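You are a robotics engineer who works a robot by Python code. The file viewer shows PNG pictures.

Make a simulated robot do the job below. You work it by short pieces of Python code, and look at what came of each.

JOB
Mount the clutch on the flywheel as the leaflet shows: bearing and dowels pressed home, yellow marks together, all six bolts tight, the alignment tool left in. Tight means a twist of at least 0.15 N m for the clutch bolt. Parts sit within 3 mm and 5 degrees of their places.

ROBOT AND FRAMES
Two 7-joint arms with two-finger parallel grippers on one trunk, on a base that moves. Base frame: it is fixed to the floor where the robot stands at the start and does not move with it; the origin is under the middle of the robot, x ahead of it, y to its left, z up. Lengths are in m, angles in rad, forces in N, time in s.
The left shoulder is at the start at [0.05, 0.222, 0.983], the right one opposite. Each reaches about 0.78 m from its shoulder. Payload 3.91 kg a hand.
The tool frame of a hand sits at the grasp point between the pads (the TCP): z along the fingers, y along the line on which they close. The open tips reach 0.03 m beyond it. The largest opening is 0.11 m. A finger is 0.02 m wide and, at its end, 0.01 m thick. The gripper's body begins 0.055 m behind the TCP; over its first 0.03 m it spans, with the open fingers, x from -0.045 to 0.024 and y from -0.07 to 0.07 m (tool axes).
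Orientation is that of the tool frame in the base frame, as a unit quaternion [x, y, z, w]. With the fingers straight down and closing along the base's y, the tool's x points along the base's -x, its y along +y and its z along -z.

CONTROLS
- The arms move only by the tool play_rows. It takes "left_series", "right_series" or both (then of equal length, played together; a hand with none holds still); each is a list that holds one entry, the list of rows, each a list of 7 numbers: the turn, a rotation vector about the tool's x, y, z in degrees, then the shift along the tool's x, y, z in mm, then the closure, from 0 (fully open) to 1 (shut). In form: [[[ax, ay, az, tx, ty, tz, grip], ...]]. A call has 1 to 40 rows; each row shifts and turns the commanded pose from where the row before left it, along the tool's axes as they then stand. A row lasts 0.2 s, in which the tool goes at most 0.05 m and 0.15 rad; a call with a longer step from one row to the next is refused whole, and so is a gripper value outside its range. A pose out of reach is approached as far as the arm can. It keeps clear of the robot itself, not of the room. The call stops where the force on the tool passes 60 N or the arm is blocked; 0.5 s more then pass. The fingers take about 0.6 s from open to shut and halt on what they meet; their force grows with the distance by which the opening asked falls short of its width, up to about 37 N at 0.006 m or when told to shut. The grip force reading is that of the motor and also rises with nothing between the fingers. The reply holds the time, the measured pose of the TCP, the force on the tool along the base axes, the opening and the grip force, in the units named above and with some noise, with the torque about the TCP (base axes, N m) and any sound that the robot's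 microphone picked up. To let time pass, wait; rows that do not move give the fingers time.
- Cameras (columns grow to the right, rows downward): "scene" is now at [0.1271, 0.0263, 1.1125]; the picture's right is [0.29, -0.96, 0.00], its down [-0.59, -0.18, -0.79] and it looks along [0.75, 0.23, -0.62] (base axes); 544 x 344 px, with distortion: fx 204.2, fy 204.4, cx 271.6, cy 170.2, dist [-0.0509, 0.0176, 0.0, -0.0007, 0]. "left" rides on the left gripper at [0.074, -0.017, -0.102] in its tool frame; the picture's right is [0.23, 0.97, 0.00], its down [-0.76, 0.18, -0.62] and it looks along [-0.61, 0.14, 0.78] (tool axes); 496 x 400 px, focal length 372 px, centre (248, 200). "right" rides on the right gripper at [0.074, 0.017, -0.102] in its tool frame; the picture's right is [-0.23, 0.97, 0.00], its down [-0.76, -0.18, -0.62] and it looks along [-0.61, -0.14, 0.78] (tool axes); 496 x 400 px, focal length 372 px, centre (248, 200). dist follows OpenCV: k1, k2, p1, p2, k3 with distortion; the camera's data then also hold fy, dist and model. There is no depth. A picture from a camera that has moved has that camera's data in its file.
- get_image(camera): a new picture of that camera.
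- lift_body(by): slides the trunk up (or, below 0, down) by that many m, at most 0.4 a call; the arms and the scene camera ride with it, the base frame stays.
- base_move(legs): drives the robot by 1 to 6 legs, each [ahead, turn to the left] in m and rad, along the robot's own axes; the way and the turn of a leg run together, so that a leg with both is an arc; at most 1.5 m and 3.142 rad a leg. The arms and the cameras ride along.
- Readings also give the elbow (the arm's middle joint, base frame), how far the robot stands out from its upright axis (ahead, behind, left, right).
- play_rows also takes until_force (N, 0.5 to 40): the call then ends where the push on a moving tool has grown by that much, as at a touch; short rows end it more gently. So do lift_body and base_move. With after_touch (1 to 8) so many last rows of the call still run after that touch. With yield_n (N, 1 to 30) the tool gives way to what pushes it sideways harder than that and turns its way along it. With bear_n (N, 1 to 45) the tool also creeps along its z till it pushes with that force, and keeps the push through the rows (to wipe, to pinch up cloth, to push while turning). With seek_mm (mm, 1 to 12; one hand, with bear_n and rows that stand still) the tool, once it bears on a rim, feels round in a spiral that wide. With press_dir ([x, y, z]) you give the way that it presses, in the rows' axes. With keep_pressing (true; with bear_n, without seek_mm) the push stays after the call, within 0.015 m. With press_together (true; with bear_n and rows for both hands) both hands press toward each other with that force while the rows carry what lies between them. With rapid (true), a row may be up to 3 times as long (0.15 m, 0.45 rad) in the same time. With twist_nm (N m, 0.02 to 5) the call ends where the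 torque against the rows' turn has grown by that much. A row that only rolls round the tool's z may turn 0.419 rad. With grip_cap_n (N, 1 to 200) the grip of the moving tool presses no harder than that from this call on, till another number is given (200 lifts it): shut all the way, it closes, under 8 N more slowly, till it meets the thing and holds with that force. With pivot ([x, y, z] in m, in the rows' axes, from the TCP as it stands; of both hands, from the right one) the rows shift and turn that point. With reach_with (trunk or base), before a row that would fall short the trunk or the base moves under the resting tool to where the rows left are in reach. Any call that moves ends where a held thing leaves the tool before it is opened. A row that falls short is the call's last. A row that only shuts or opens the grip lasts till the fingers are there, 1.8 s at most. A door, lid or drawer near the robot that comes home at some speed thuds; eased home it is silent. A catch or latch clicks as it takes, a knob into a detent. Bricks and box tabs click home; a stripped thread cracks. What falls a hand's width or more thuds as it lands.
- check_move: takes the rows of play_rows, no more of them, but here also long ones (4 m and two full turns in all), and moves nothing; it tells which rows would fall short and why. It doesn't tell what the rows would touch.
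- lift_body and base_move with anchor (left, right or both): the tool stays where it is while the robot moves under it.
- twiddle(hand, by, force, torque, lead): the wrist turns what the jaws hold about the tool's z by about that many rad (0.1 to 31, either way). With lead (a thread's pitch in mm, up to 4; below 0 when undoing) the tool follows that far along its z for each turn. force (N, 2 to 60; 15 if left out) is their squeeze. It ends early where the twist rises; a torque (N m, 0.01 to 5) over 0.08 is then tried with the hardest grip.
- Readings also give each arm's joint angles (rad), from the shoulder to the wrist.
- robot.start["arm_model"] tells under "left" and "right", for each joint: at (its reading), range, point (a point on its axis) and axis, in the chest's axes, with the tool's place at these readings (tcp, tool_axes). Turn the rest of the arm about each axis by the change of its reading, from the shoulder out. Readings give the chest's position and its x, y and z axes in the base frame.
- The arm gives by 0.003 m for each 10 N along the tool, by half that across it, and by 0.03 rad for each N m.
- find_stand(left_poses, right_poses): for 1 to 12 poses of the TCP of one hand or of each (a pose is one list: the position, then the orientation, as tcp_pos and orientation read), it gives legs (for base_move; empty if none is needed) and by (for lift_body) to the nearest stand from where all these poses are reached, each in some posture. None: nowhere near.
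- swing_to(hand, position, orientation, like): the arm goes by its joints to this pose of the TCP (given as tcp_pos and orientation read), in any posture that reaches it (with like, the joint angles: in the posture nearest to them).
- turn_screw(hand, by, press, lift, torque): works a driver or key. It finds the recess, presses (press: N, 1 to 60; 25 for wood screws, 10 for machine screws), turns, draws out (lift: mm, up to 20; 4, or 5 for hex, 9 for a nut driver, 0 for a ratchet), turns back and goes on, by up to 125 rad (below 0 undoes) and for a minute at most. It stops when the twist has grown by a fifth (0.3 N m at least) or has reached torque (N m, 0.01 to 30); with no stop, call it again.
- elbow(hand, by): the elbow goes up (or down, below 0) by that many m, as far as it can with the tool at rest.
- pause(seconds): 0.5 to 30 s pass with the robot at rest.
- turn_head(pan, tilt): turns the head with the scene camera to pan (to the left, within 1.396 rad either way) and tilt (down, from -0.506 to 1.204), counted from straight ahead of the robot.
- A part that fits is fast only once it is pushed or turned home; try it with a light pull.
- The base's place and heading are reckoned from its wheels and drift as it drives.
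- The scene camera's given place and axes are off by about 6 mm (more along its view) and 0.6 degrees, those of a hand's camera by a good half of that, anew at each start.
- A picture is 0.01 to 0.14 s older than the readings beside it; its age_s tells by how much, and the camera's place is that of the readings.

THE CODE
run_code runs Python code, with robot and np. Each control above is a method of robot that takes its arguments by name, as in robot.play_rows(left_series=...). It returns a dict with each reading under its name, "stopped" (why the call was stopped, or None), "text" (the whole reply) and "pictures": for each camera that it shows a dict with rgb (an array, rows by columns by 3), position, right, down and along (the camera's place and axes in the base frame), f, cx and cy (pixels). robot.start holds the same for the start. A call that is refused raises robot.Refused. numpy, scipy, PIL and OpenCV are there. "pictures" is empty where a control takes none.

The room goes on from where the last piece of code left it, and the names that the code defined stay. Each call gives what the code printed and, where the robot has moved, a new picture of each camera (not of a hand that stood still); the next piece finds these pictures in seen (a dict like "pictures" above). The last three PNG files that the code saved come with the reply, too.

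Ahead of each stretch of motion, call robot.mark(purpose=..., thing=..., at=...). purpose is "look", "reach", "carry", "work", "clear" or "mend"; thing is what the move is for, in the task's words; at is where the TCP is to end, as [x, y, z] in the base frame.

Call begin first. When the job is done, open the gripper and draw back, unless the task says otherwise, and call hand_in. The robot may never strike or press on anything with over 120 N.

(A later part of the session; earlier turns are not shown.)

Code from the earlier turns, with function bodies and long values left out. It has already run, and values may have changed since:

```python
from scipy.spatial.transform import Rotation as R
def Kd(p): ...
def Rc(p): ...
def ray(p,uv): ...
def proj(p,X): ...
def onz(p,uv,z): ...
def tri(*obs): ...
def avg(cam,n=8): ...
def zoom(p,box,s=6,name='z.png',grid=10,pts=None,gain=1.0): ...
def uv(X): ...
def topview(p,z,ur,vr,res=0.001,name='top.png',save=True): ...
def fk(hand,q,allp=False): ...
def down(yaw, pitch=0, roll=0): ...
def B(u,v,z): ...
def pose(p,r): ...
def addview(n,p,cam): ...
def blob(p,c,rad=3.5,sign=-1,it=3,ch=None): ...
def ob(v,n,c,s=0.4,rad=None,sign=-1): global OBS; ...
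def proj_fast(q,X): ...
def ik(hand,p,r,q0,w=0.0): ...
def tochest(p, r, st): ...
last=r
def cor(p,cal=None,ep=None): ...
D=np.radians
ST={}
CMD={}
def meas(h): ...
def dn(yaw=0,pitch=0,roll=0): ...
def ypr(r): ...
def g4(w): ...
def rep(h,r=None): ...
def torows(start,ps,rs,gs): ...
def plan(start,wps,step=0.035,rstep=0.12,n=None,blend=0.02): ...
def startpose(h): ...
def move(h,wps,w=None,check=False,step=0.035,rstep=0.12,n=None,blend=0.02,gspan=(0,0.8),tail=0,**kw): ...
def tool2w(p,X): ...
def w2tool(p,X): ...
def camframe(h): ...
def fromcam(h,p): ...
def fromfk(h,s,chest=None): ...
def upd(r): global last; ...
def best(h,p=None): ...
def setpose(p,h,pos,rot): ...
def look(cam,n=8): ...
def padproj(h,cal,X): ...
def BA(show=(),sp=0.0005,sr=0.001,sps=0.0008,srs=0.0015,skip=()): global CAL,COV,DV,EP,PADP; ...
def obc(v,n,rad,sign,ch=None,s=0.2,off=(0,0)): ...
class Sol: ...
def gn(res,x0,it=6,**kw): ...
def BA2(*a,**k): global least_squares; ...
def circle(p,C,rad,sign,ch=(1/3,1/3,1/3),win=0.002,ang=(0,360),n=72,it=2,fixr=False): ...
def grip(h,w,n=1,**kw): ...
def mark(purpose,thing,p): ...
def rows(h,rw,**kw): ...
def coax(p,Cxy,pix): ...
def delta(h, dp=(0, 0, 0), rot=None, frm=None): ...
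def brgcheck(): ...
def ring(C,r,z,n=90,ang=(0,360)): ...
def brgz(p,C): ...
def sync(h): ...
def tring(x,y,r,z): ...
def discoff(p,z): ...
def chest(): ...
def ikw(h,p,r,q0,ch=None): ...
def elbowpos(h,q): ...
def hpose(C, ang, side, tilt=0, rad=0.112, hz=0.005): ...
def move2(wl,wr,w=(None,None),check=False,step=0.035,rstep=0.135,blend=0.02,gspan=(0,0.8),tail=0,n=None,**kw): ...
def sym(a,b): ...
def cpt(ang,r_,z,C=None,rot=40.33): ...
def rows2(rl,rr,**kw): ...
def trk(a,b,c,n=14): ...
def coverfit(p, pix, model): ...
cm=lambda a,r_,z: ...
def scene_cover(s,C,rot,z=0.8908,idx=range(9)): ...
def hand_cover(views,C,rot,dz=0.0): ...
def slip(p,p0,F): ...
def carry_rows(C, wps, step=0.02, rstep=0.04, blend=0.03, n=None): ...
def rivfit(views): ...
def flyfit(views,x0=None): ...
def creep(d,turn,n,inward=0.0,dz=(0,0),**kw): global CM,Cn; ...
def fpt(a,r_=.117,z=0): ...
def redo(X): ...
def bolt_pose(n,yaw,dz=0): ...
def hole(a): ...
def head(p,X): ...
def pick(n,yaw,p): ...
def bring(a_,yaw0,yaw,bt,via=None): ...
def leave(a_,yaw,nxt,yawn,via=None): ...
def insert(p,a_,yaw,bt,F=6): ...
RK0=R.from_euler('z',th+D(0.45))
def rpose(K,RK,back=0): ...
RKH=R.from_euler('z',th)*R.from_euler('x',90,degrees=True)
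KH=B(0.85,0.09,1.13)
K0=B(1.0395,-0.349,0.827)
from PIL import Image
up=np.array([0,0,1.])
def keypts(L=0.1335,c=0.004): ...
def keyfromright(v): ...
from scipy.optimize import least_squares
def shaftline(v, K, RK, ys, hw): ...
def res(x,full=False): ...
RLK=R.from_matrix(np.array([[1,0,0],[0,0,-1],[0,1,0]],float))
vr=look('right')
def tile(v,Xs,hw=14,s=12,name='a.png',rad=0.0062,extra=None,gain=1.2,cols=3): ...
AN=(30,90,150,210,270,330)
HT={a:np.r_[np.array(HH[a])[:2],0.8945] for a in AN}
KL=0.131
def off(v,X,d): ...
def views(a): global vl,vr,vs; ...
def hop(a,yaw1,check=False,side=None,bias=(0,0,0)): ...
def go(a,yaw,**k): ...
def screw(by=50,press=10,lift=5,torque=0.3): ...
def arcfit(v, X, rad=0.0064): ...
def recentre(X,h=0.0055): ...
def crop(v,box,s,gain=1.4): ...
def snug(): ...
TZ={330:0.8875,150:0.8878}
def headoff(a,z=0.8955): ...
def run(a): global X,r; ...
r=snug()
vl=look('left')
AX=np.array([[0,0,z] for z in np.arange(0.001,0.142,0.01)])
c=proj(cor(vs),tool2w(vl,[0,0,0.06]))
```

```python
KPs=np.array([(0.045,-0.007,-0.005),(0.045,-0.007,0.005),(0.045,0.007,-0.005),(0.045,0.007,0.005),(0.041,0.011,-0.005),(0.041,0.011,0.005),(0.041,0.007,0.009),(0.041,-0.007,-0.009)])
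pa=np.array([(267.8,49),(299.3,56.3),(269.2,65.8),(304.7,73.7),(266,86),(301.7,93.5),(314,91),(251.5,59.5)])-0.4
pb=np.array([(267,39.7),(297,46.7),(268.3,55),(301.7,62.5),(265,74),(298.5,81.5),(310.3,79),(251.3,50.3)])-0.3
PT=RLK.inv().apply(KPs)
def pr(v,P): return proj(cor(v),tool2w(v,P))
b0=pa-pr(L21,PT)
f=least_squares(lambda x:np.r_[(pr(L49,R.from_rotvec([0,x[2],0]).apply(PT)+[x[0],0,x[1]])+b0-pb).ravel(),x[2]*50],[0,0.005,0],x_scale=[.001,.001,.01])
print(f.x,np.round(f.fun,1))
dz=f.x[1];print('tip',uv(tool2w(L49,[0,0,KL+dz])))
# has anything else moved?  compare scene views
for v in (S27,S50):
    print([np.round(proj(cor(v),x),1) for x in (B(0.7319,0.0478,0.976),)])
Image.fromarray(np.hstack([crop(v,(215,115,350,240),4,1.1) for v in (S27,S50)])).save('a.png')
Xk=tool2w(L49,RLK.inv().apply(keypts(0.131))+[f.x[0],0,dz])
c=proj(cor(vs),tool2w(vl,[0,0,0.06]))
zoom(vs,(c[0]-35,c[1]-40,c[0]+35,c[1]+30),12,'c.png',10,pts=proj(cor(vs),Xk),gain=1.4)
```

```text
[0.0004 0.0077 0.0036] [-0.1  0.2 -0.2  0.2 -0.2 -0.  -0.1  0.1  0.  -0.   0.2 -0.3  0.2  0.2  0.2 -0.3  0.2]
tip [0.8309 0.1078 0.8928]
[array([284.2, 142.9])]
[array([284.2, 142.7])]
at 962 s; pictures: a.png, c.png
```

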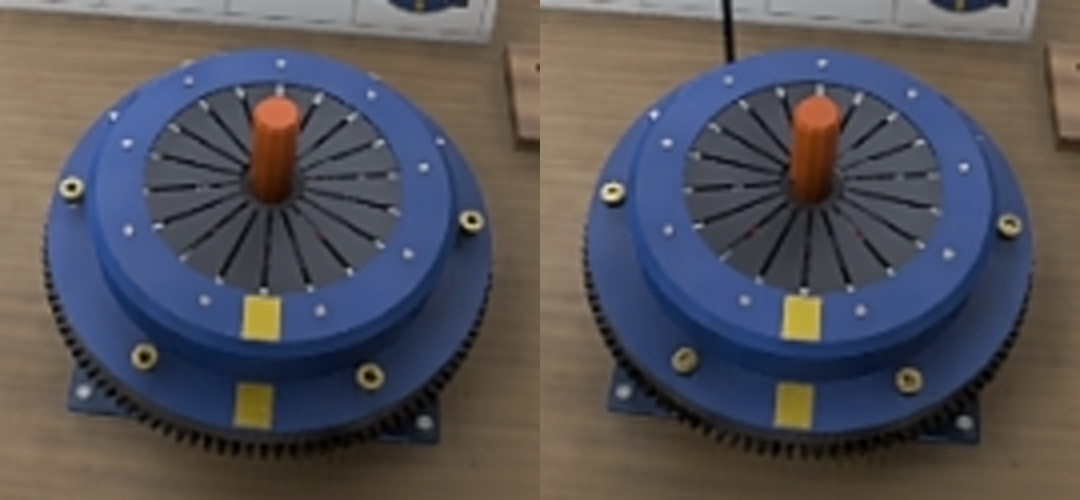

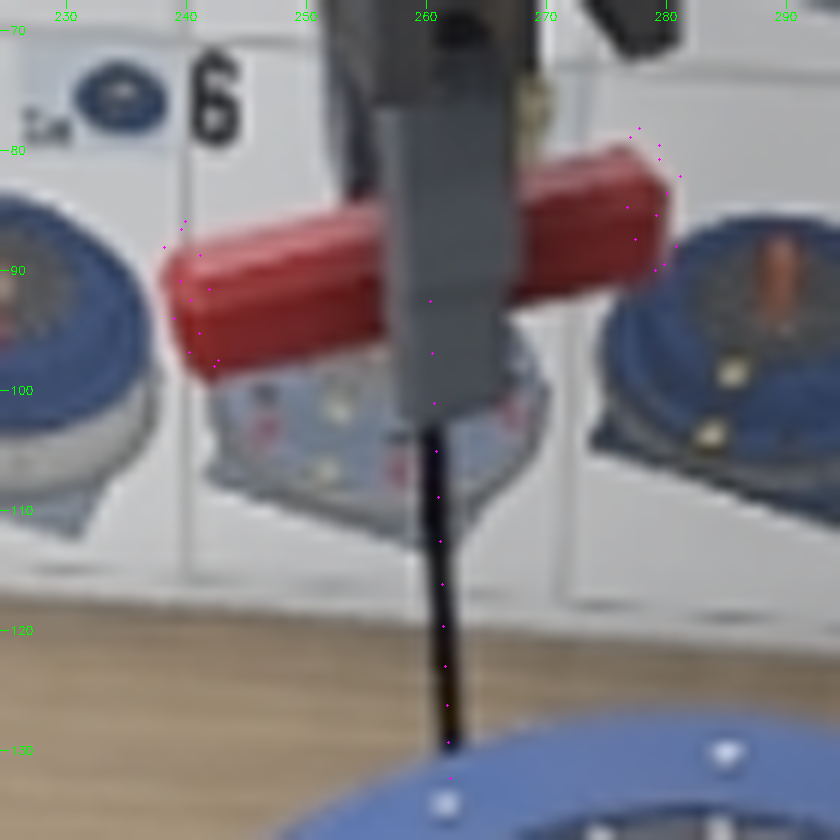

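```python
p0,r0=L48['tcp'];T=np.r_[p0[:2],L49['tcp'][0][2]];r1_=R.from_euler('z',D(3.5))*r0
mark('mend','hex key',T+0.012*up)
CMD['left']=L49['tcp']
r=move('left',[(T,r1_)],n=4,twist_nm=0.1)
r=rows('left',[[0,0,0,0,0,-1.0]]*4+[[0,0,0,0,0,-2.0]]*4,until_force=8)
KL=0.131+dz;HT[30]=B(0.8329,0.1065,0.8906)
views(30)
zoom(vl,(225,25,325,110),10,'b.png',10,gain=1.4)
```

```text
left t 962.8 uvz [0.8314 0.1071 1.032 ] ypr [118.88   0.18  -0.18] F [-1.2  2.2  4.3] T [0.2  0.1  0.02] w 0.0174 gf 36.8 stop None ["left joints allow a turn about the tool's z of: [2.967, -2.967]", 'stops so far: 2, the hardest at 87 N']
   err mm [-1.6  1.3  0.5] deg 0.59 q [1.634, 0.237, -1.522, 1.388, -1.524, 1.648, -0.005]
left t 964.9 uvz [0.8322 0.1076 1.0411] ypr [119.03  -0.32  -0.11] F [-0.6 -1.2 -1. ] T [ 0.01 -0.01  0.01] w 0.0174 gf 37.2 stop None ["left joints allow a turn about the tool's z of: [2.967, -2.967]", 'stops so far: 2, the hardest at 87 N']
view L50 [0.8322 0.1066 1.0412] [119.    -0.35  -0.07] [[0.1, 1.0, -0.1], [0.4, -0.1, -0.6], [-0.4, -0.9, 0.8]]
view R105 [ 0.8294 -0.3138  1.0635] [161.04 -18.26 -63.16] [[0.3, -0.1, -0.4], [-0.0, 0.3, 0.2], [-0.2, -0.2, 0.1]]
view S51
tip [0.8327 0.106  0.9025] tip-head mm [-0.1873 -0.5454 11.9121]
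at 965 s; pictures: scene, left, a.png, b.png
```

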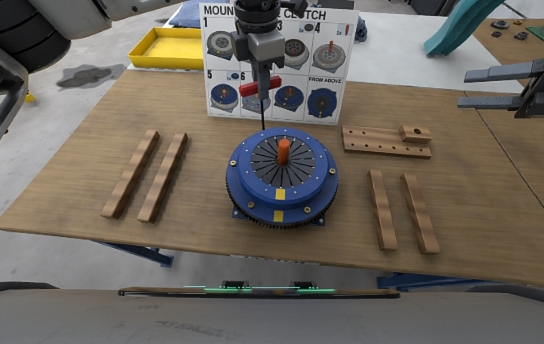

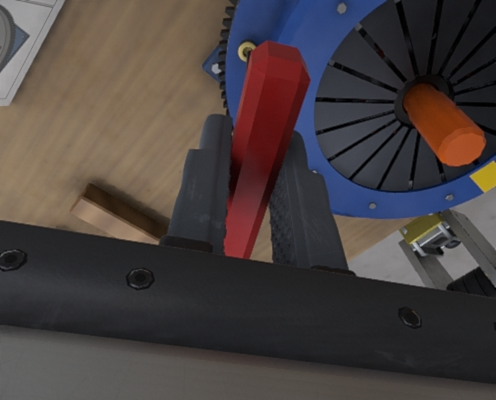

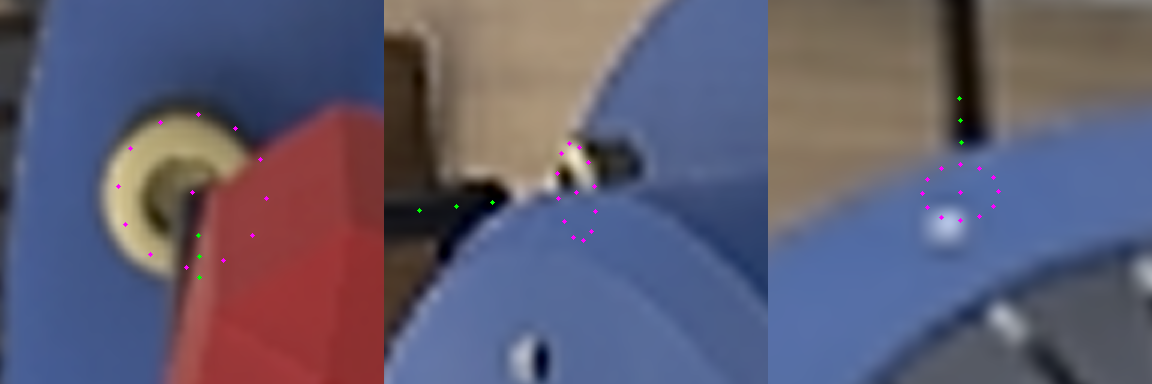

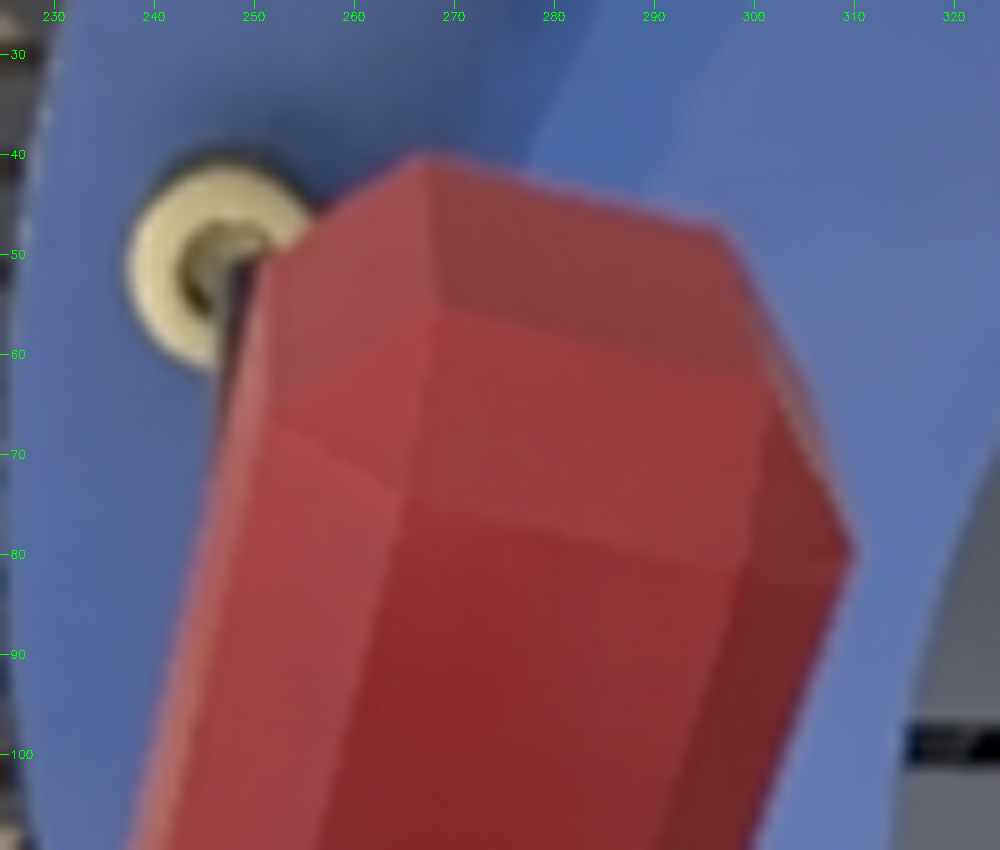

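```python
KL=0.1403
rr_=dn(138.5);T=HT[330]+up*(KL+0.004)-rr_.apply([0.0,0.0012,0])
p0,r0=vl['tcp'];CMD['left']=vl['tcp']
mark('carry','hex key to clutch bolt',T)
move('left',[(p0+0.035*up+B(0.008,0,0),r0),(T+0.042*up+B(0.008,0,0),rr_),(T+0.015*up,rr_),(T,rr_)],step=0.025,blend=0.012)
views(330)
zoom(vl,(225,25,275,75),16,'b.png',5,gain=1.4,pts=proj(cor(vl),HT[330]))
```

```text
left t 967.3 uvz [ 0.8332 -0.0088  1.0348] ypr [138.42  -0.08  -0.24] F [-0.1 -0.5 -1.5] T [ 0.01 -0.01  0.  ] w 0.0173 gf 37.5 stop None ["left joints allow a turn about the tool's z of: [3.316, -2.618]", 'stops so far: 2, the hardest at 87 N']
   err mm [-0.9  0.1 -0.1] deg 0.27 q [1.656, -0.136, -1.538, 1.042, -1.511, 1.632, 0.365]
view L51 [ 0.8332 -0.0087  1.0341] [138.52  -0.14  -0.22] [[0.0, -0.1, 0.7], [0.2, 1.1, -0.6], [-0.2, -1.0, -0.2]]
view R106 [ 0.8295 -0.3138  1.0635] [161.04 -18.26 -63.16] [[0.3, -0.1, -0.4], [-0.0, 0.3, 0.2], [-0.2, -0.2, 0.1]]
view S52
tip [ 0.8338 -0.0085  0.8938] tip-head mm [0.4857 1.3157 3.19  ]
at 967 s; pictures: scene, left, a.png, b.png
```

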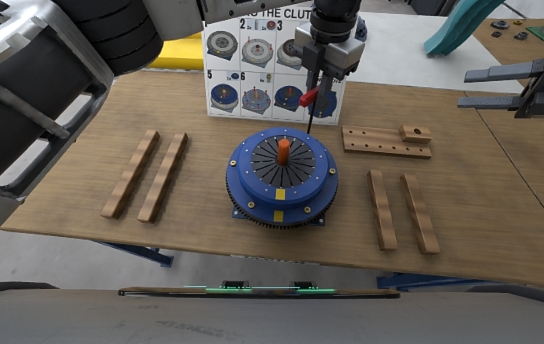

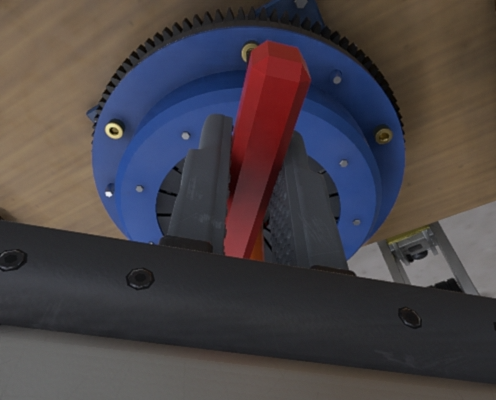

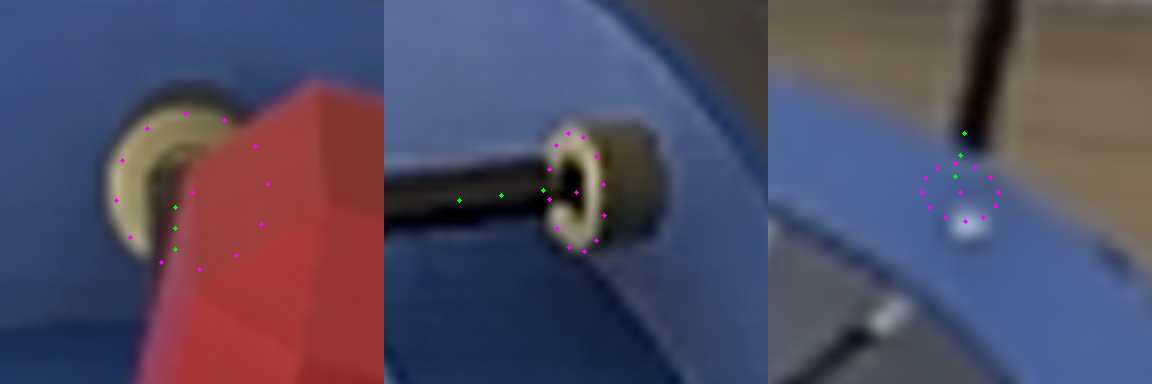

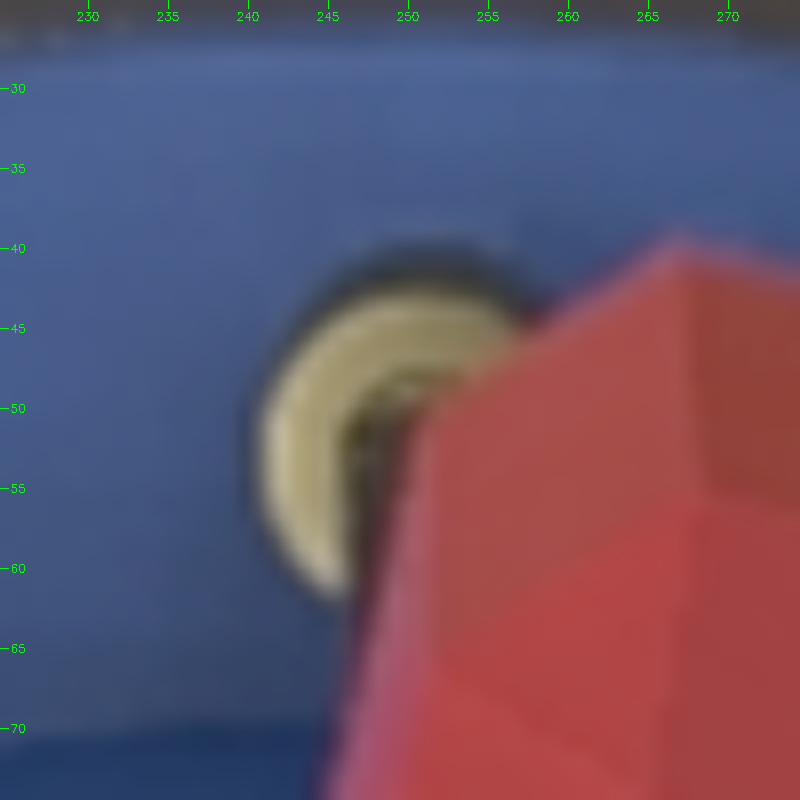

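```python
mark('work','clutch bolt',HT[330]+up*(KL-0.003))
r=rows('left',[[0,0,0,0,0,0]]*2,bear_n=8,seek_mm=2)
views(330)
```

```text
left t 984.7 uvz [ 0.8333 -0.0071  1.0276] ypr [137.5    0.03   0.47] F [-1.2  0.6  7.3] T [-0.08  0.23  0.06] w 0.0173 gf 37.3 stop None ["left joints allow a turn about the tool's z of: [3.316, -2.618]", 'the left tool went since the first touch: [0.0009, 0.0011, 0.0]', 'stops so far: 2, the hardest at 87 N']
view L52 [ 0.8335 -0.0076  1.0267] [137.52  -0.01   0.39] [[-0.2, 0.5, 0.9], [0.6, 0.6, -0.7], [-0.4, -1.2, -0.2]]
view R107 [ 0.8287 -0.3138  1.0635] [161.05 -18.32 -63.14] [[0.4, -0.1, -0.1], [-0.0, -0.3, -0.4], [-0.4, 0.4, 0.5]]
view S53
tip [ 0.8329 -0.0083  0.8864] tip-head mm [-0.438   1.4868 -4.1723]
at 985 s; pictures: scene, left, a.png
```

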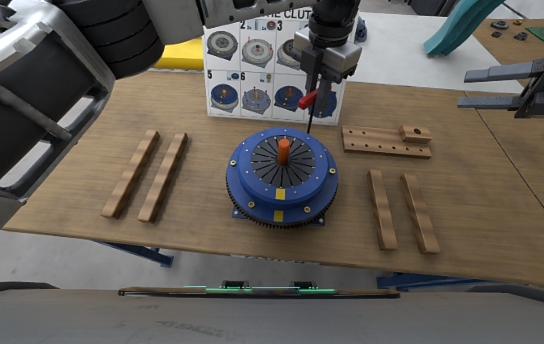

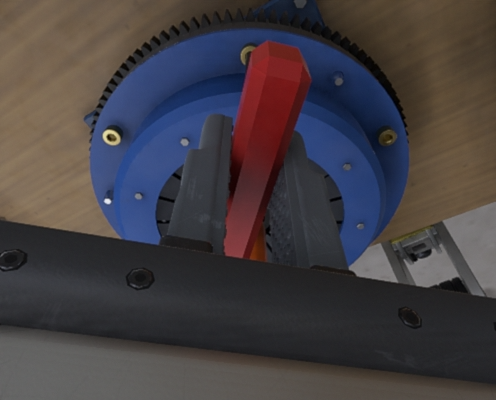

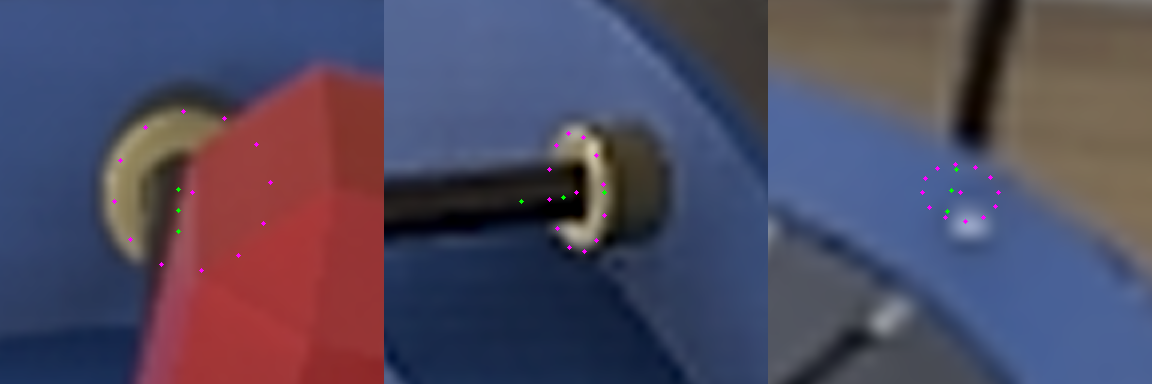

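```python
d=vl['tcp'][1].inv().apply([-0.9,-1.1,0])
r=rows('left',[[0,0,0,d[0],d[1],0]]+[[0,0,1.0,0,0,0]]*16,bear_n=8,twist_nm=0.25)
print('yaw now less 120:',ypr(meas('left')[1])[0]-120,'first check: 14.76')
```

```text
left t 986.5 uvz [ 0.833  -0.0084  1.0277] ypr [135.16   0.11   0.02] F [ 0.4 -0.9  0.2] T [0.   0.01 0.11] w 0.0173 gf 37.2 stop stopped in row 7 (left hand): the torque grew by the amount asked; the commanded pose is now the measured one ["left joints allow a turn about the tool's z of: [3.316, -2.618]", 'stops so far: 2, the hardest at 87 N', 'stopped in row 7 (left hand): the torque grew by the amount asked; the commanded pose is now the measured one']
yaw now less 120: 15.159999999999997 first check: 14.76
at 986 s; pictures: scene
```

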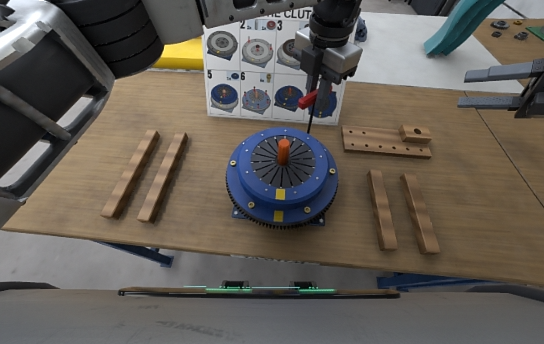

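```python
PLH=KH+0.009*up
mark('carry','hex key',PLH)
r=rows('left',[[0,0,-1.3,0,0,0],[0,0,-1.2,0,0,-0.5],[0,0,0,0,0,-1.5],[0,0,0,0,0,-2.5],[0,0,0,0,0,-4],[0,0,0,0,0,-4]],until_force=10)
views(330)
p0,r0=vl['tcp']
wl=[(p0+0.045*up+B(0.006,0,0),r0),(PLH,dn(180)),(PLH+[0,0,1e-5],dn(180))]
wr=[rpose(KH,RKH,0.10),rpose(KH,RKH,0.045)]
CMD['left']=vl['tcp'];CMD['right']=vr['tcp']
move2(wl[:2],wr,w=(None,0.04),check=True)
n=max(len(plan(CMD[h],w,0.035,0.135,None,0.02)[0]) for h,w in(('left',wl[:2]),('right',wr)))
a=plan(CMD['left'],wl[:2],0.035,0.135,n,0.02);b=plan(CMD['right'],wr,0.035,0.135,n,0.02)
for i in range(n): print(uv(a[0][i]),ypr(a[1][i])[0],uv(b[0][i]),np.linalg.norm(a[0][i]-b[0][i]))
```

```text
left t 988.0 uvz [ 0.8335 -0.0079  1.0384] ypr [137.39  -0.3   -0.29] F [-0.7 -0.2  0. ] T [0.02 0.02 0.  ] w 0.0173 gf 37.1 stop None ["left joints allow a turn about the tool's z of: [3.316, -2.618]", 'stops so far: 2, the hardest at 87 N']
view L53 [ 0.8336 -0.0076  1.0387] [137.45  -0.32  -0.23] [[-0.2, -0.3, -0.3], [0.5, 0.7, -0.2], [-0.3, -0.4, 0.6]]
view R108 [ 0.8296 -0.3137  1.0636] [161.07 -18.19 -63.16] [[0.1, -0.4, -0.5], [0.4, -0.5, 0.3], [-0.4, 0.9, 0.2]]
view S54
tip [ 0.8346 -0.0077  0.8984] tip-head mm [1.275  2.0646 7.8398]
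13 every row is in reach
[ 0.8346 -0.0076  1.046 ] 137.45 [ 0.8266 -0.3029  1.066 ] 0.2960625074130971
[ 0.8368 -0.0076  1.0627] 137.46 [ 0.8198 -0.2783  1.0715] 0.2713839290848001
[ 0.8393 -0.0056  1.0808] 138.32 [ 0.8112 -0.2475  1.0785] 0.24354055304052244
[0.8407 0.003  1.0897] 142.09 [ 0.8027 -0.2168  1.0854] 0.22311091703488495
[0.8419 0.0137 1.0958] 146.73 [ 0.7942 -0.186   1.0923] 0.20533845763625766
[0.843  0.0244 1.1018] 151.38 [ 0.7856 -0.1552  1.0992] 0.18857010374411318
[0.8442 0.035  1.1079] 156.04 [ 0.7771 -0.1245  1.1061] 0.1730577902724871
[0.8453 0.0457 1.1139] 160.69 [ 0.7685 -0.0937  1.113 ] 0.1591691754964779
[0.8464 0.0564 1.12  ] 165.34 [ 0.76   -0.063   1.1199] 0.14736406274517258
[0.8476 0.067  1.126 ] 170.0 [ 0.7517 -0.0323  1.1267] 0.1380395982559104
[0.8487 0.0777 1.132 ] 174.65 [ 0.7576 -0.0036  1.13  ] 0.1221420600388661
[0.8496 0.0863 1.1369] 178.37 [0.7725 0.0178 1.13  ] 0.10337438134682168
[0.85  0.09  1.139] 180.0 [0.779  0.0272 1.13  ] 0.0952288238091746
at 988 s; pictures: scene, left, a.png
```

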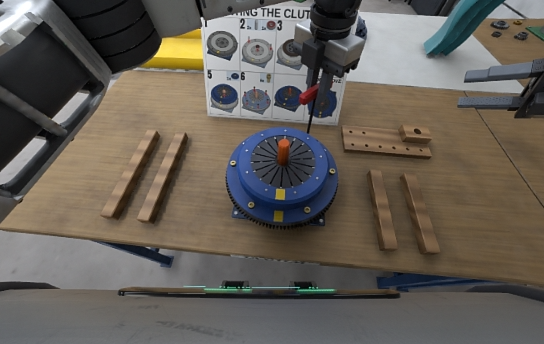

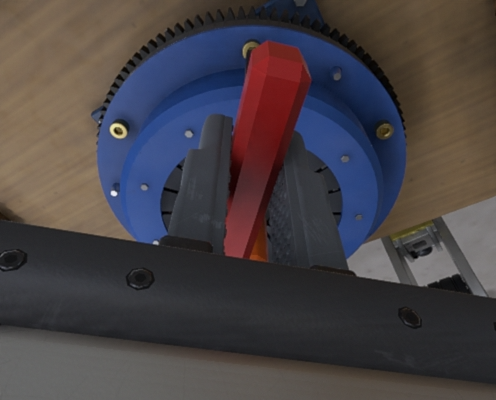

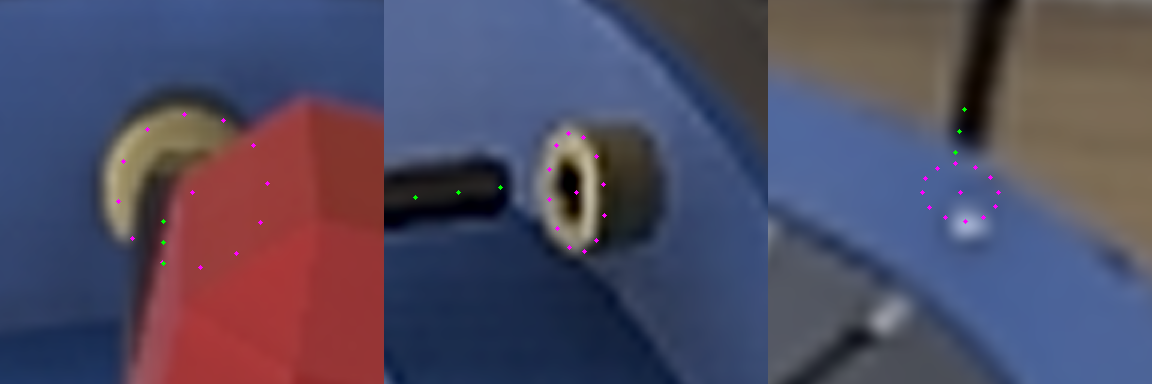

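```python
move2(wl[:2],wr,w=(None,0.04),step=0.03)
vr=look('right');vl=look('left');vs=look('scene')
KT=np.array([0.0004,0.0,0.009])
K2=tool2w(vl,KT);RK2=vl['tcp'][1]*R.from_rotvec([-0.008,0.003,0])*RLK.inv()
X=K2+RK2.apply(keypts(0.131))
zoom(vr,(130,0,496,200),3,'a.png',20,pts=proj(cor(vr),X),gain=1.8)
zoom(vs,(245,5,305,105),10,'c.png',10,pts=proj(cor(vs),X),gain=1.3)
print(uv(K2))
```

```text
left t 991.7 uvz [0.8484 0.0891 1.1392] ypr [179.8    0.49   0.14] F [ 0.5 -1.1 -0.9] T [0.02 0.03 0.04] w 0.0173 gf 37.3 stop None ["left joints allow a turn about the tool's z of: [3.84, -2.094]", "right joints allow a turn about the tool's z of: [1.745, -5.411]", 'stops so far: 2, the hardest at 87 N']
   err mm [-1.6 -0.9  0.2] deg 0.55 q [1.834, 0.099, -1.464, 1.107, -1.384, 1.806, 0.949]
right t 991.7 uvz [0.7799 0.0272 1.1286] ypr [145.22  -0.27 -89.78] F [-0.1 -0.4 -0.5] T [ 0.03  0.02 -0.03] w 0.0403 gf 0.1 stop None ["left joints allow a turn about the tool's z of: [3.84, -2.094]", "right joints allow a turn about the tool's z of: [1.745, -5.411]", 'stops so far: 2, the hardest at 87 N']
   err mm [ 0.9 -0.  -1.4] deg 0.41 q [0.394, 0.632, -0.454, 2.391, -2.398, 0.684, 1.761]
view R109 [0.7793 0.0275 1.1283] [145.18  -0.21 -89.79] [[0.7, -0.4, 0.3], [0.2, -0.0, -0.4], [-0.9, 0.4, 0.1]]
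view L54 [0.8488 0.0892 1.1388] [179.83   0.38   0.11] [[-0.3, -0.1, 0.4], [0.6, -0.1, -0.8], [-0.3, 0.2, 0.5]]
view S55
[0.8491 0.0892 1.1298]
at 992 s; pictures: scene, right, left, a.png, c.png
```

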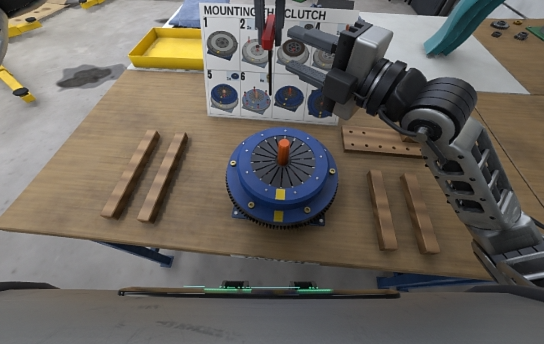

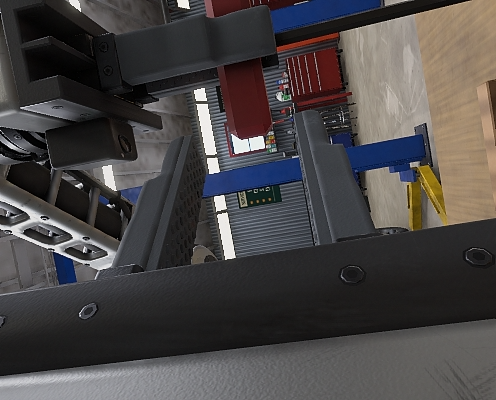

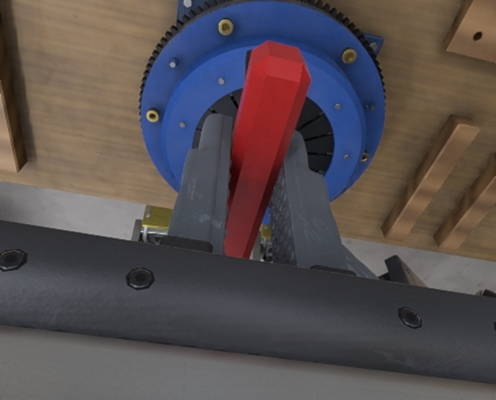

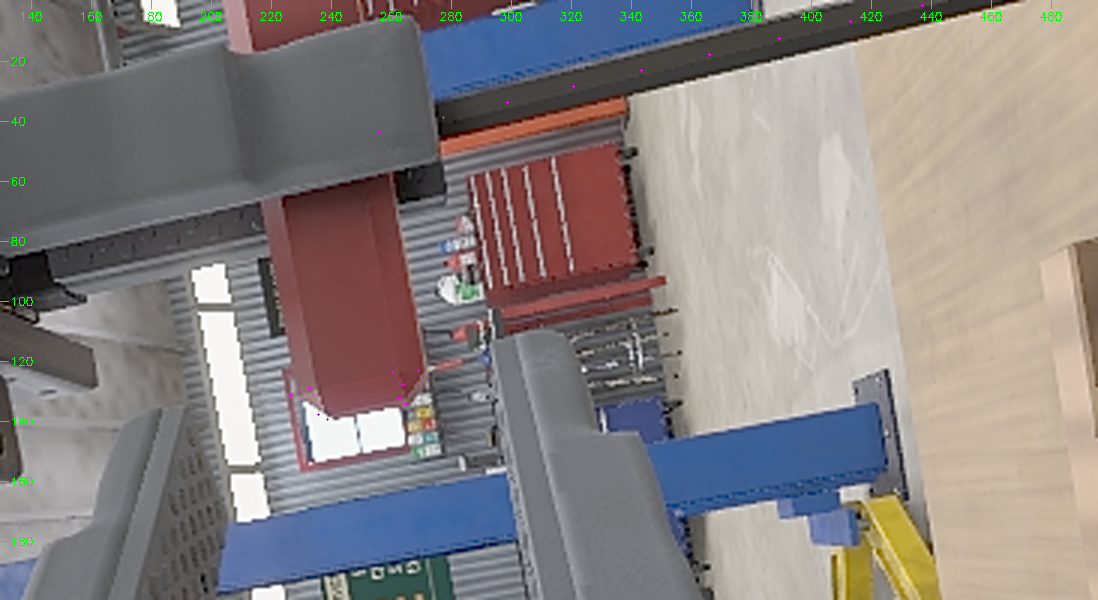

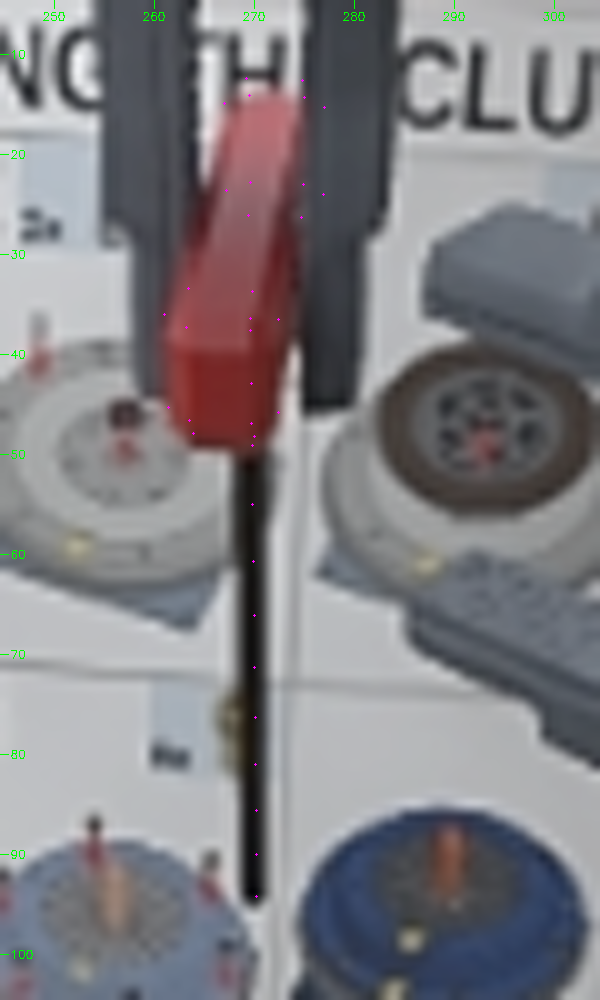

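```python
K2=K2+B(0,0.0003,-0.001)
p,r_=rpose(K2+B(0,0.0012,0),RK2)
mark('reach','hex key handle',p)
CMD['right']=vr['tcp']
move('right',[(p,r_)],w=0.036,step=0.018)
vr=look('right')
Image.fromarray(np.hstack([crop(v,(150,40,340,240),3,1.8) for v in (R80,vr)])).save('a.png')
Kr,RKr=keyfromright(vr);print('key rel nominal',RKr.inv().apply(K2-Kr)*1000,np.degrees((RKr.inv()*RK2).as_rotvec()))
```

```text
right t 993.2 uvz [0.8025 0.0641 1.1305] ypr [144.81  -0.2  -89.7 ] F [ 0.5 -0.9  0.5] T [-0.02 -0.01 -0.02] w 0.0376 gf 0.0 stop None ["right joints allow a turn about the tool's z of: [1.745, -5.411]", 'stops so far: 2, the hardest at 87 N']
   err mm [-1.3 -0.8  1.2] deg 0.28 q [0.499, 0.483, -0.548, 2.274, -2.494, 0.731, 1.765]
view R110 [0.803  0.0644 1.1302] [144.77  -0.14 -89.8 ] [[-0.5, -0.3, 0.3], [1.1, -0.4, -0.0], [-0.6, 0.6, -0.3]]
key rel nominal [ 0.8084 -1.2249  0.6354] [-0.3187  0.0649 -0.2051]
at 993 s; pictures: scene, right, a.png
```

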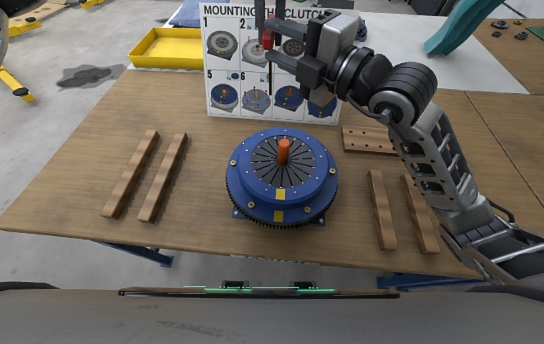

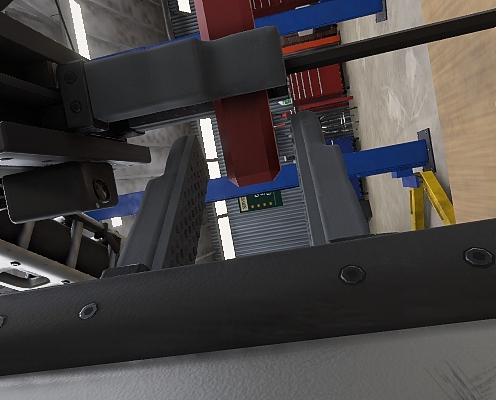

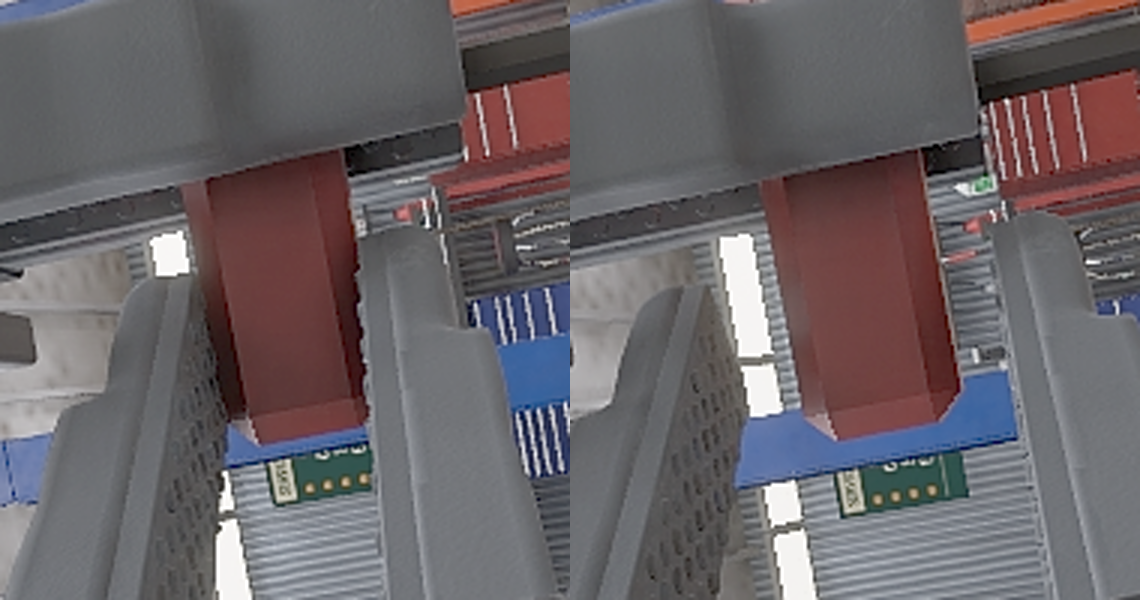

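```python
rows('right',[[0,0,0,0,1.1,0.8,g4(0.03)],[0,0,0,0,0,0,1.0]])
rep('left')
vr=look('right');vl=look('left')
p0,r0=rpose(K0,RK0)
CMD['right']=vr['tcp'];CMD['left']=vl['tcp']
wr=[(p0+0.12*up,r0),(p0+0.012*up,r0)]
PARK=B(0.70,0.37,1.20)
wl=[(vl['tcp'][0]+0.075*up,vl['tcp'][1]),(PARK,dn(185))]
move('left',wl,w=0.045,check=True)
```

```text
right t 993.8 uvz [0.8038 0.0651 1.1291] ypr [144.73   0.19 -89.49] F [-0.3 -0.2 -0.4] T [-0.03 -0.01 -0.02] w 0.0211 gf 37.6 stop None ["right joints allow a turn about the tool's z of: [1.745, -5.411]", 'stops so far: 2, the hardest at 87 N']
left t 993.8 uvz [0.8485 0.0889 1.1392] ypr [179.8    0.49   0.14] F [ 0.3  0.4 -0.5] T [ 0.03  0.01 -0.04] w 0.0173 gf 37.0 stop None ["right joints allow a turn about the tool's z of: [1.745, -5.411]", 'stops so far: 2, the hardest at 87 N']
view R111 [0.8039 0.0655 1.1292] [144.72   0.23 -89.51] [[-0.1, -0.4, -0.1], [0.3, 0.1, -0.2], [-0.1, 0.3, 0.4]]
view L55 [0.8489 0.089  1.1387] [179.8    0.37   0.11] [[-0.4, -0.2, 0.5], [0.5, -0.2, -0.8], [-0.1, 0.4, 0.3]]
13 every row is in reach
at 994 s; pictures: scene, right
```

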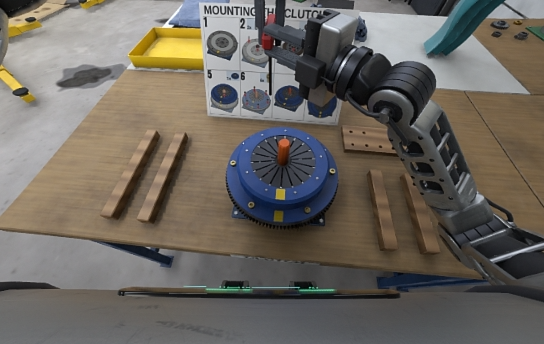

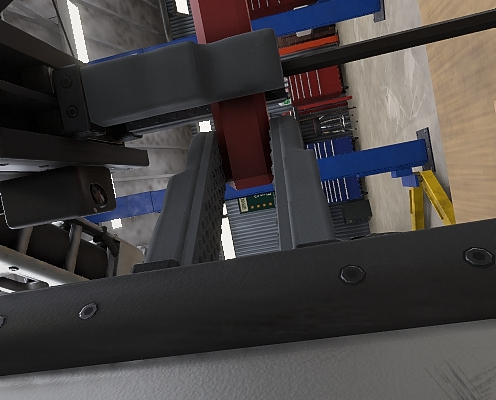

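```python
mark('clear','hex key',PARK)
s0=vl['tcp'];ps,rs=plan(s0,wl,0.035,0.12,None,0.02);n=len(ps)
gs=np.r_[np.full(4,g4(0.036)),np.linspace(g4(0.036),g4(0.08),n-4)]
rows('left',[[0,0,0,0,0,0,g4(0.036)]]+torows(s0,ps,rs,gs))
vr=look('right');vs=look('scene');CMD['right']=vr['tcp']
move('right',wr,check=True,blend=0.04,step=0.028,rstep=0.11)
print(uv(np.array(ST['right_elbow'])),ST['right_joint angles'])
Image.fromarray(np.hstack([crop(v,(150,0,496,240),2,1.8) for v in (R78,vr)])).save('a.png')
```

```text
left t 997.3 uvz [0.6997 0.3713 1.201 ] ypr [-174.78   -0.17   -0.19] F [ 0.6 -0.2 -0.3] T [ 0.02 -0.01 -0.04] w 0.0801 gf 0.1 stop None ["left joints allow a turn about the tool's z of: [3.84, -2.269]", 'stops so far: 2, the hardest at 87 N']
view R112 [0.8039 0.0655 1.1291] [144.72   0.24 -89.47] [[-0.1, -0.4, -0.1], [0.2, 0.1, -0.1], [-0.0, 0.3, 0.2]]
view S56
23 every row is in reach
[ 0.5862 -0.2872  0.951 ] [0.503, 0.478, -0.548, 2.269, -2.492, 0.74, 1.768]
at 997 s; pictures: scene, left, a.png
```

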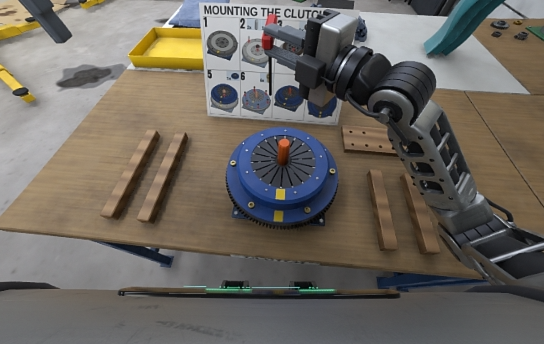

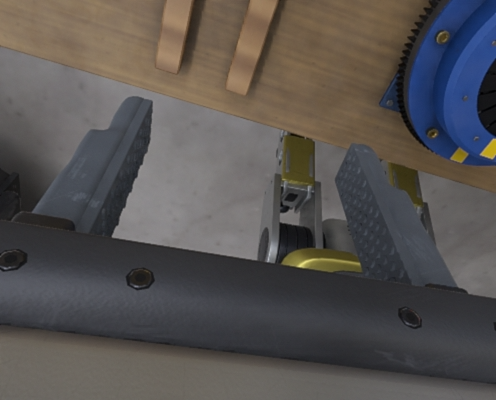

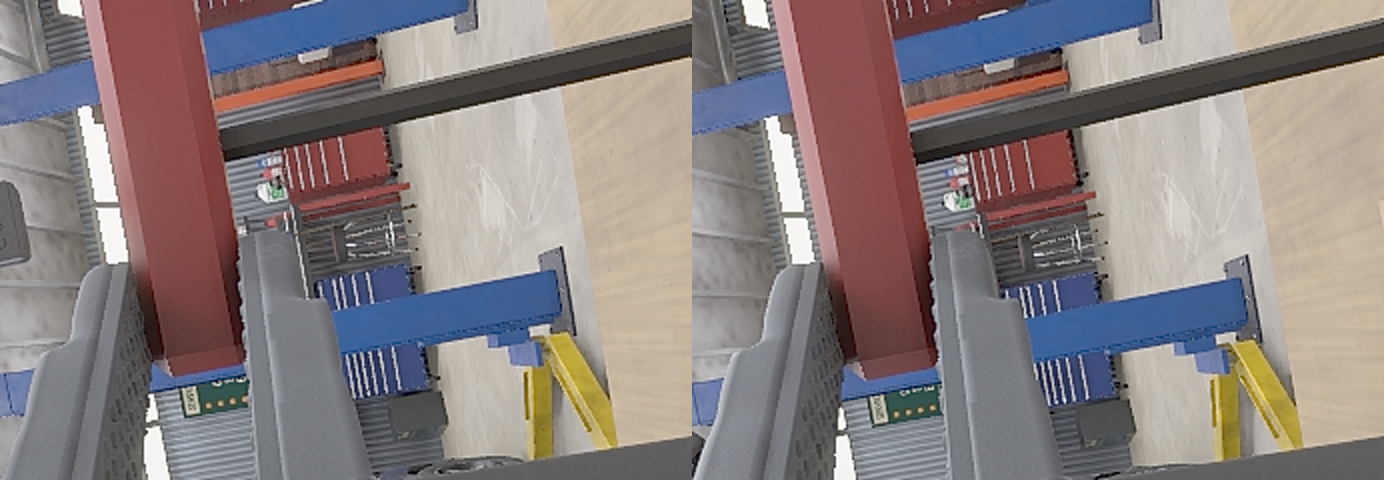

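```python
mark('carry','hex key back to its place',p0)
move('right',wr,blend=0.04,step=0.028,rstep=0.11)
vr=look('right')
print(uv(np.array(ST['right_elbow'])))
```

```text
right t 1002.3 uvz [ 0.9941 -0.3488  0.8684] ypr [-179.76  -35.31   -0.21] F [-0.6 -0.2  0.2] T [0.01 0.02 0.01] w 0.0211 gf 36.7 stop None ["right joints allow a turn about the tool's z of: [3.316, -3.316]", 'stops so far: 2, the hardest at 87 N']
   err mm [-0.2  0.5  3.4] deg 0.37 q [0.819, 0.904, -0.824, 1.133, -2.133, 0.878, 0.215]
view R113 [ 0.9945 -0.3504  0.8676] [-179.78  -35.35   -0.23] [[-0.5, 1.5, 0.8], [0.6, -1.4, -0.9], [-0.1, -0.2, 0.2]]
[ 0.6003 -0.384   1.0582]
at 1002 s; pictures: scene, right
```

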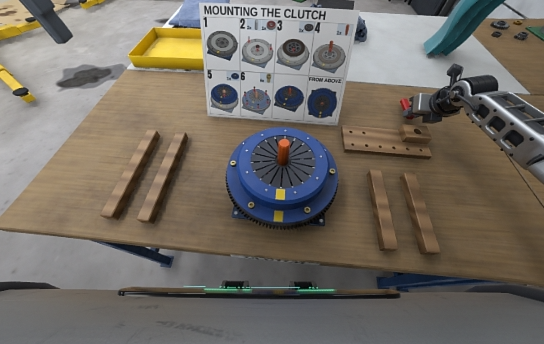

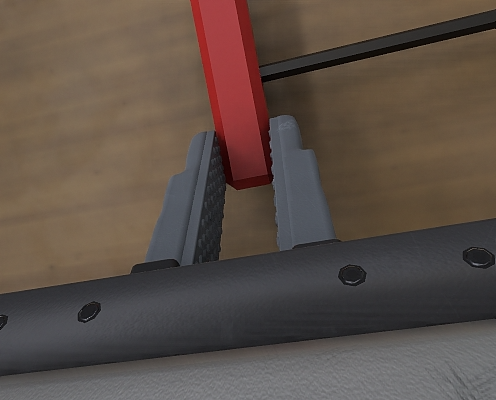

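```python
CMD['right']=vr['tcp']
move('right',[(p0-0.002*up,r0)],n=8,until_force=2.5)
vr=look('right')
```

```text
right t 1004.5 uvz [ 0.9959 -0.3476  0.8526] ypr [-179.38  -35.13    0.24] F [-0.2 -0.1  0.4] T [ 0.   -0.08  0.  ] w 0.0211 gf 37.0 stop stopped in row 8 (right hand): the force on the tool changed by as much as was asked; the commanded pose now lies on the row's line, as far along as the tool got ["right joints allow a turn about the tool's z of: [3.316, -3.316]", 'stops so far: 2, the hardest at 87 N', "stopped in row 8 (right hand): the force on the tool changed by as much as was asked; the commanded pose now lies on the row's line, as far along as the tool got"]
   err mm [1.6 1.8 1.6] deg 0.24 q [0.806, 0.881, -0.833, 1.101, -2.147, 0.848, 0.209]
view R114 [ 0.9953 -0.3485  0.8526] [-179.48  -35.18    0.22] [[0.6, 1.0, 0.0], [0.2, -0.8, 0.1], [-0.8, -0.2, -0.2]]
at 1005 s; pictures: scene, right
```

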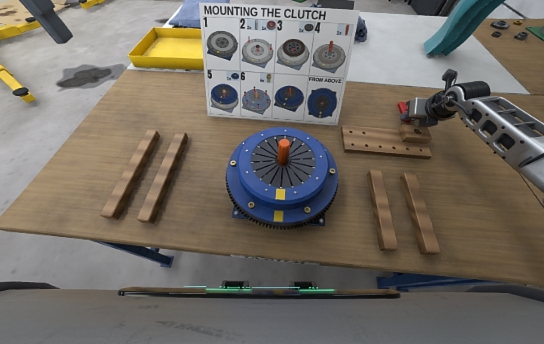

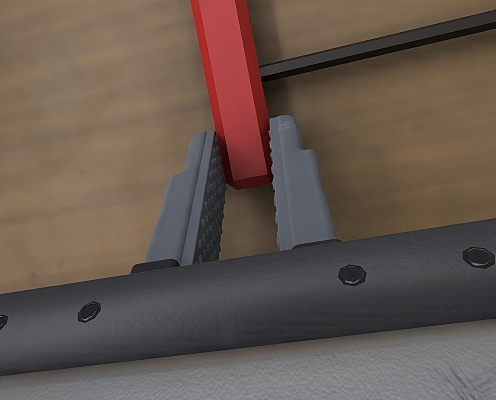

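```python
PR=B(0.86,-0.37,1.05)
s0=vr['tcp'];wr=[(s0[0]+0.08*up,s0[1]),(PR,s0[1])]
CMD['right']=s0
move('right',wr,w=0.08,check=True)
mark('clear','hex key',PR)
ps,rs=plan(s0,wr,0.03,0.12,None,0.02);n=len(ps)
gs=np.r_[np.full(3,g4(0.04)),np.linspace(g4(0.04),g4(0.08),n-3)]
rows('right',[[0,0,0,0,0,0,g4(0.04)]]+torows(s0,ps,rs,gs))
vr=look('right');vs=look('scene');vl=look('left')
Image.fromarray(vs['rgb'].astype(np.uint8)).resize((1088,688),Image.BICUBIC).save('a.png')
FH={30:(0.8329,0.1065),90:(0.7304,0.1651),150:(0.6297,0.1057),210:(0.6305,-0.0105),270:(0.7318,-0.0691),330:(0.8333,-0.0098)}
P=np.array([B(*FH[a],0.8906) for a in AN]+[B(0.7319,0.0478,0.976)])
zoom(vs,(215,115,350,240),7,'b.png',10,pts=proj(cor(vs),P),gain=1.2)
c=proj(cor(vs),K0)
zoom(vs,(c[0]-25,c[1]-25,c[0]+60,c[1]+30),10,'c.png',10,pts=proj(cor(vs),K0+RK0.apply(keypts(0.131))),gain=1.2)
```

```text
10 every row is in reach
right t 1007.5 uvz [ 0.8598 -0.3696  1.0504] ypr [-179.17  -35.24    0.45] F [ 0.2 -0.6 -0.2] T [-0.01  0.04  0.01] w 0.08 gf 0.2 stop None ["right joints allow a turn about the tool's z of: [2.443, -3.316]", 'stops so far: 2, the hardest at 87 N']
view R115 [ 0.8597 -0.3703  1.051 ] [-179.25  -35.28    0.44] [[0.0, 0.6, -0.6], [1.0, -1.1, 0.8], [-1.1, 0.5, -0.2]]
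view S57
view L56 [0.6991 0.3702 1.2013] [-174.73   -0.16   -0.25] [[0.7, 0.8, -0.3], [-1.0, -0.7, 0.1], [0.3, -0.1, 0.2]]
at 1008 s; pictures: scene, right, a.png, b.png, c.png
```

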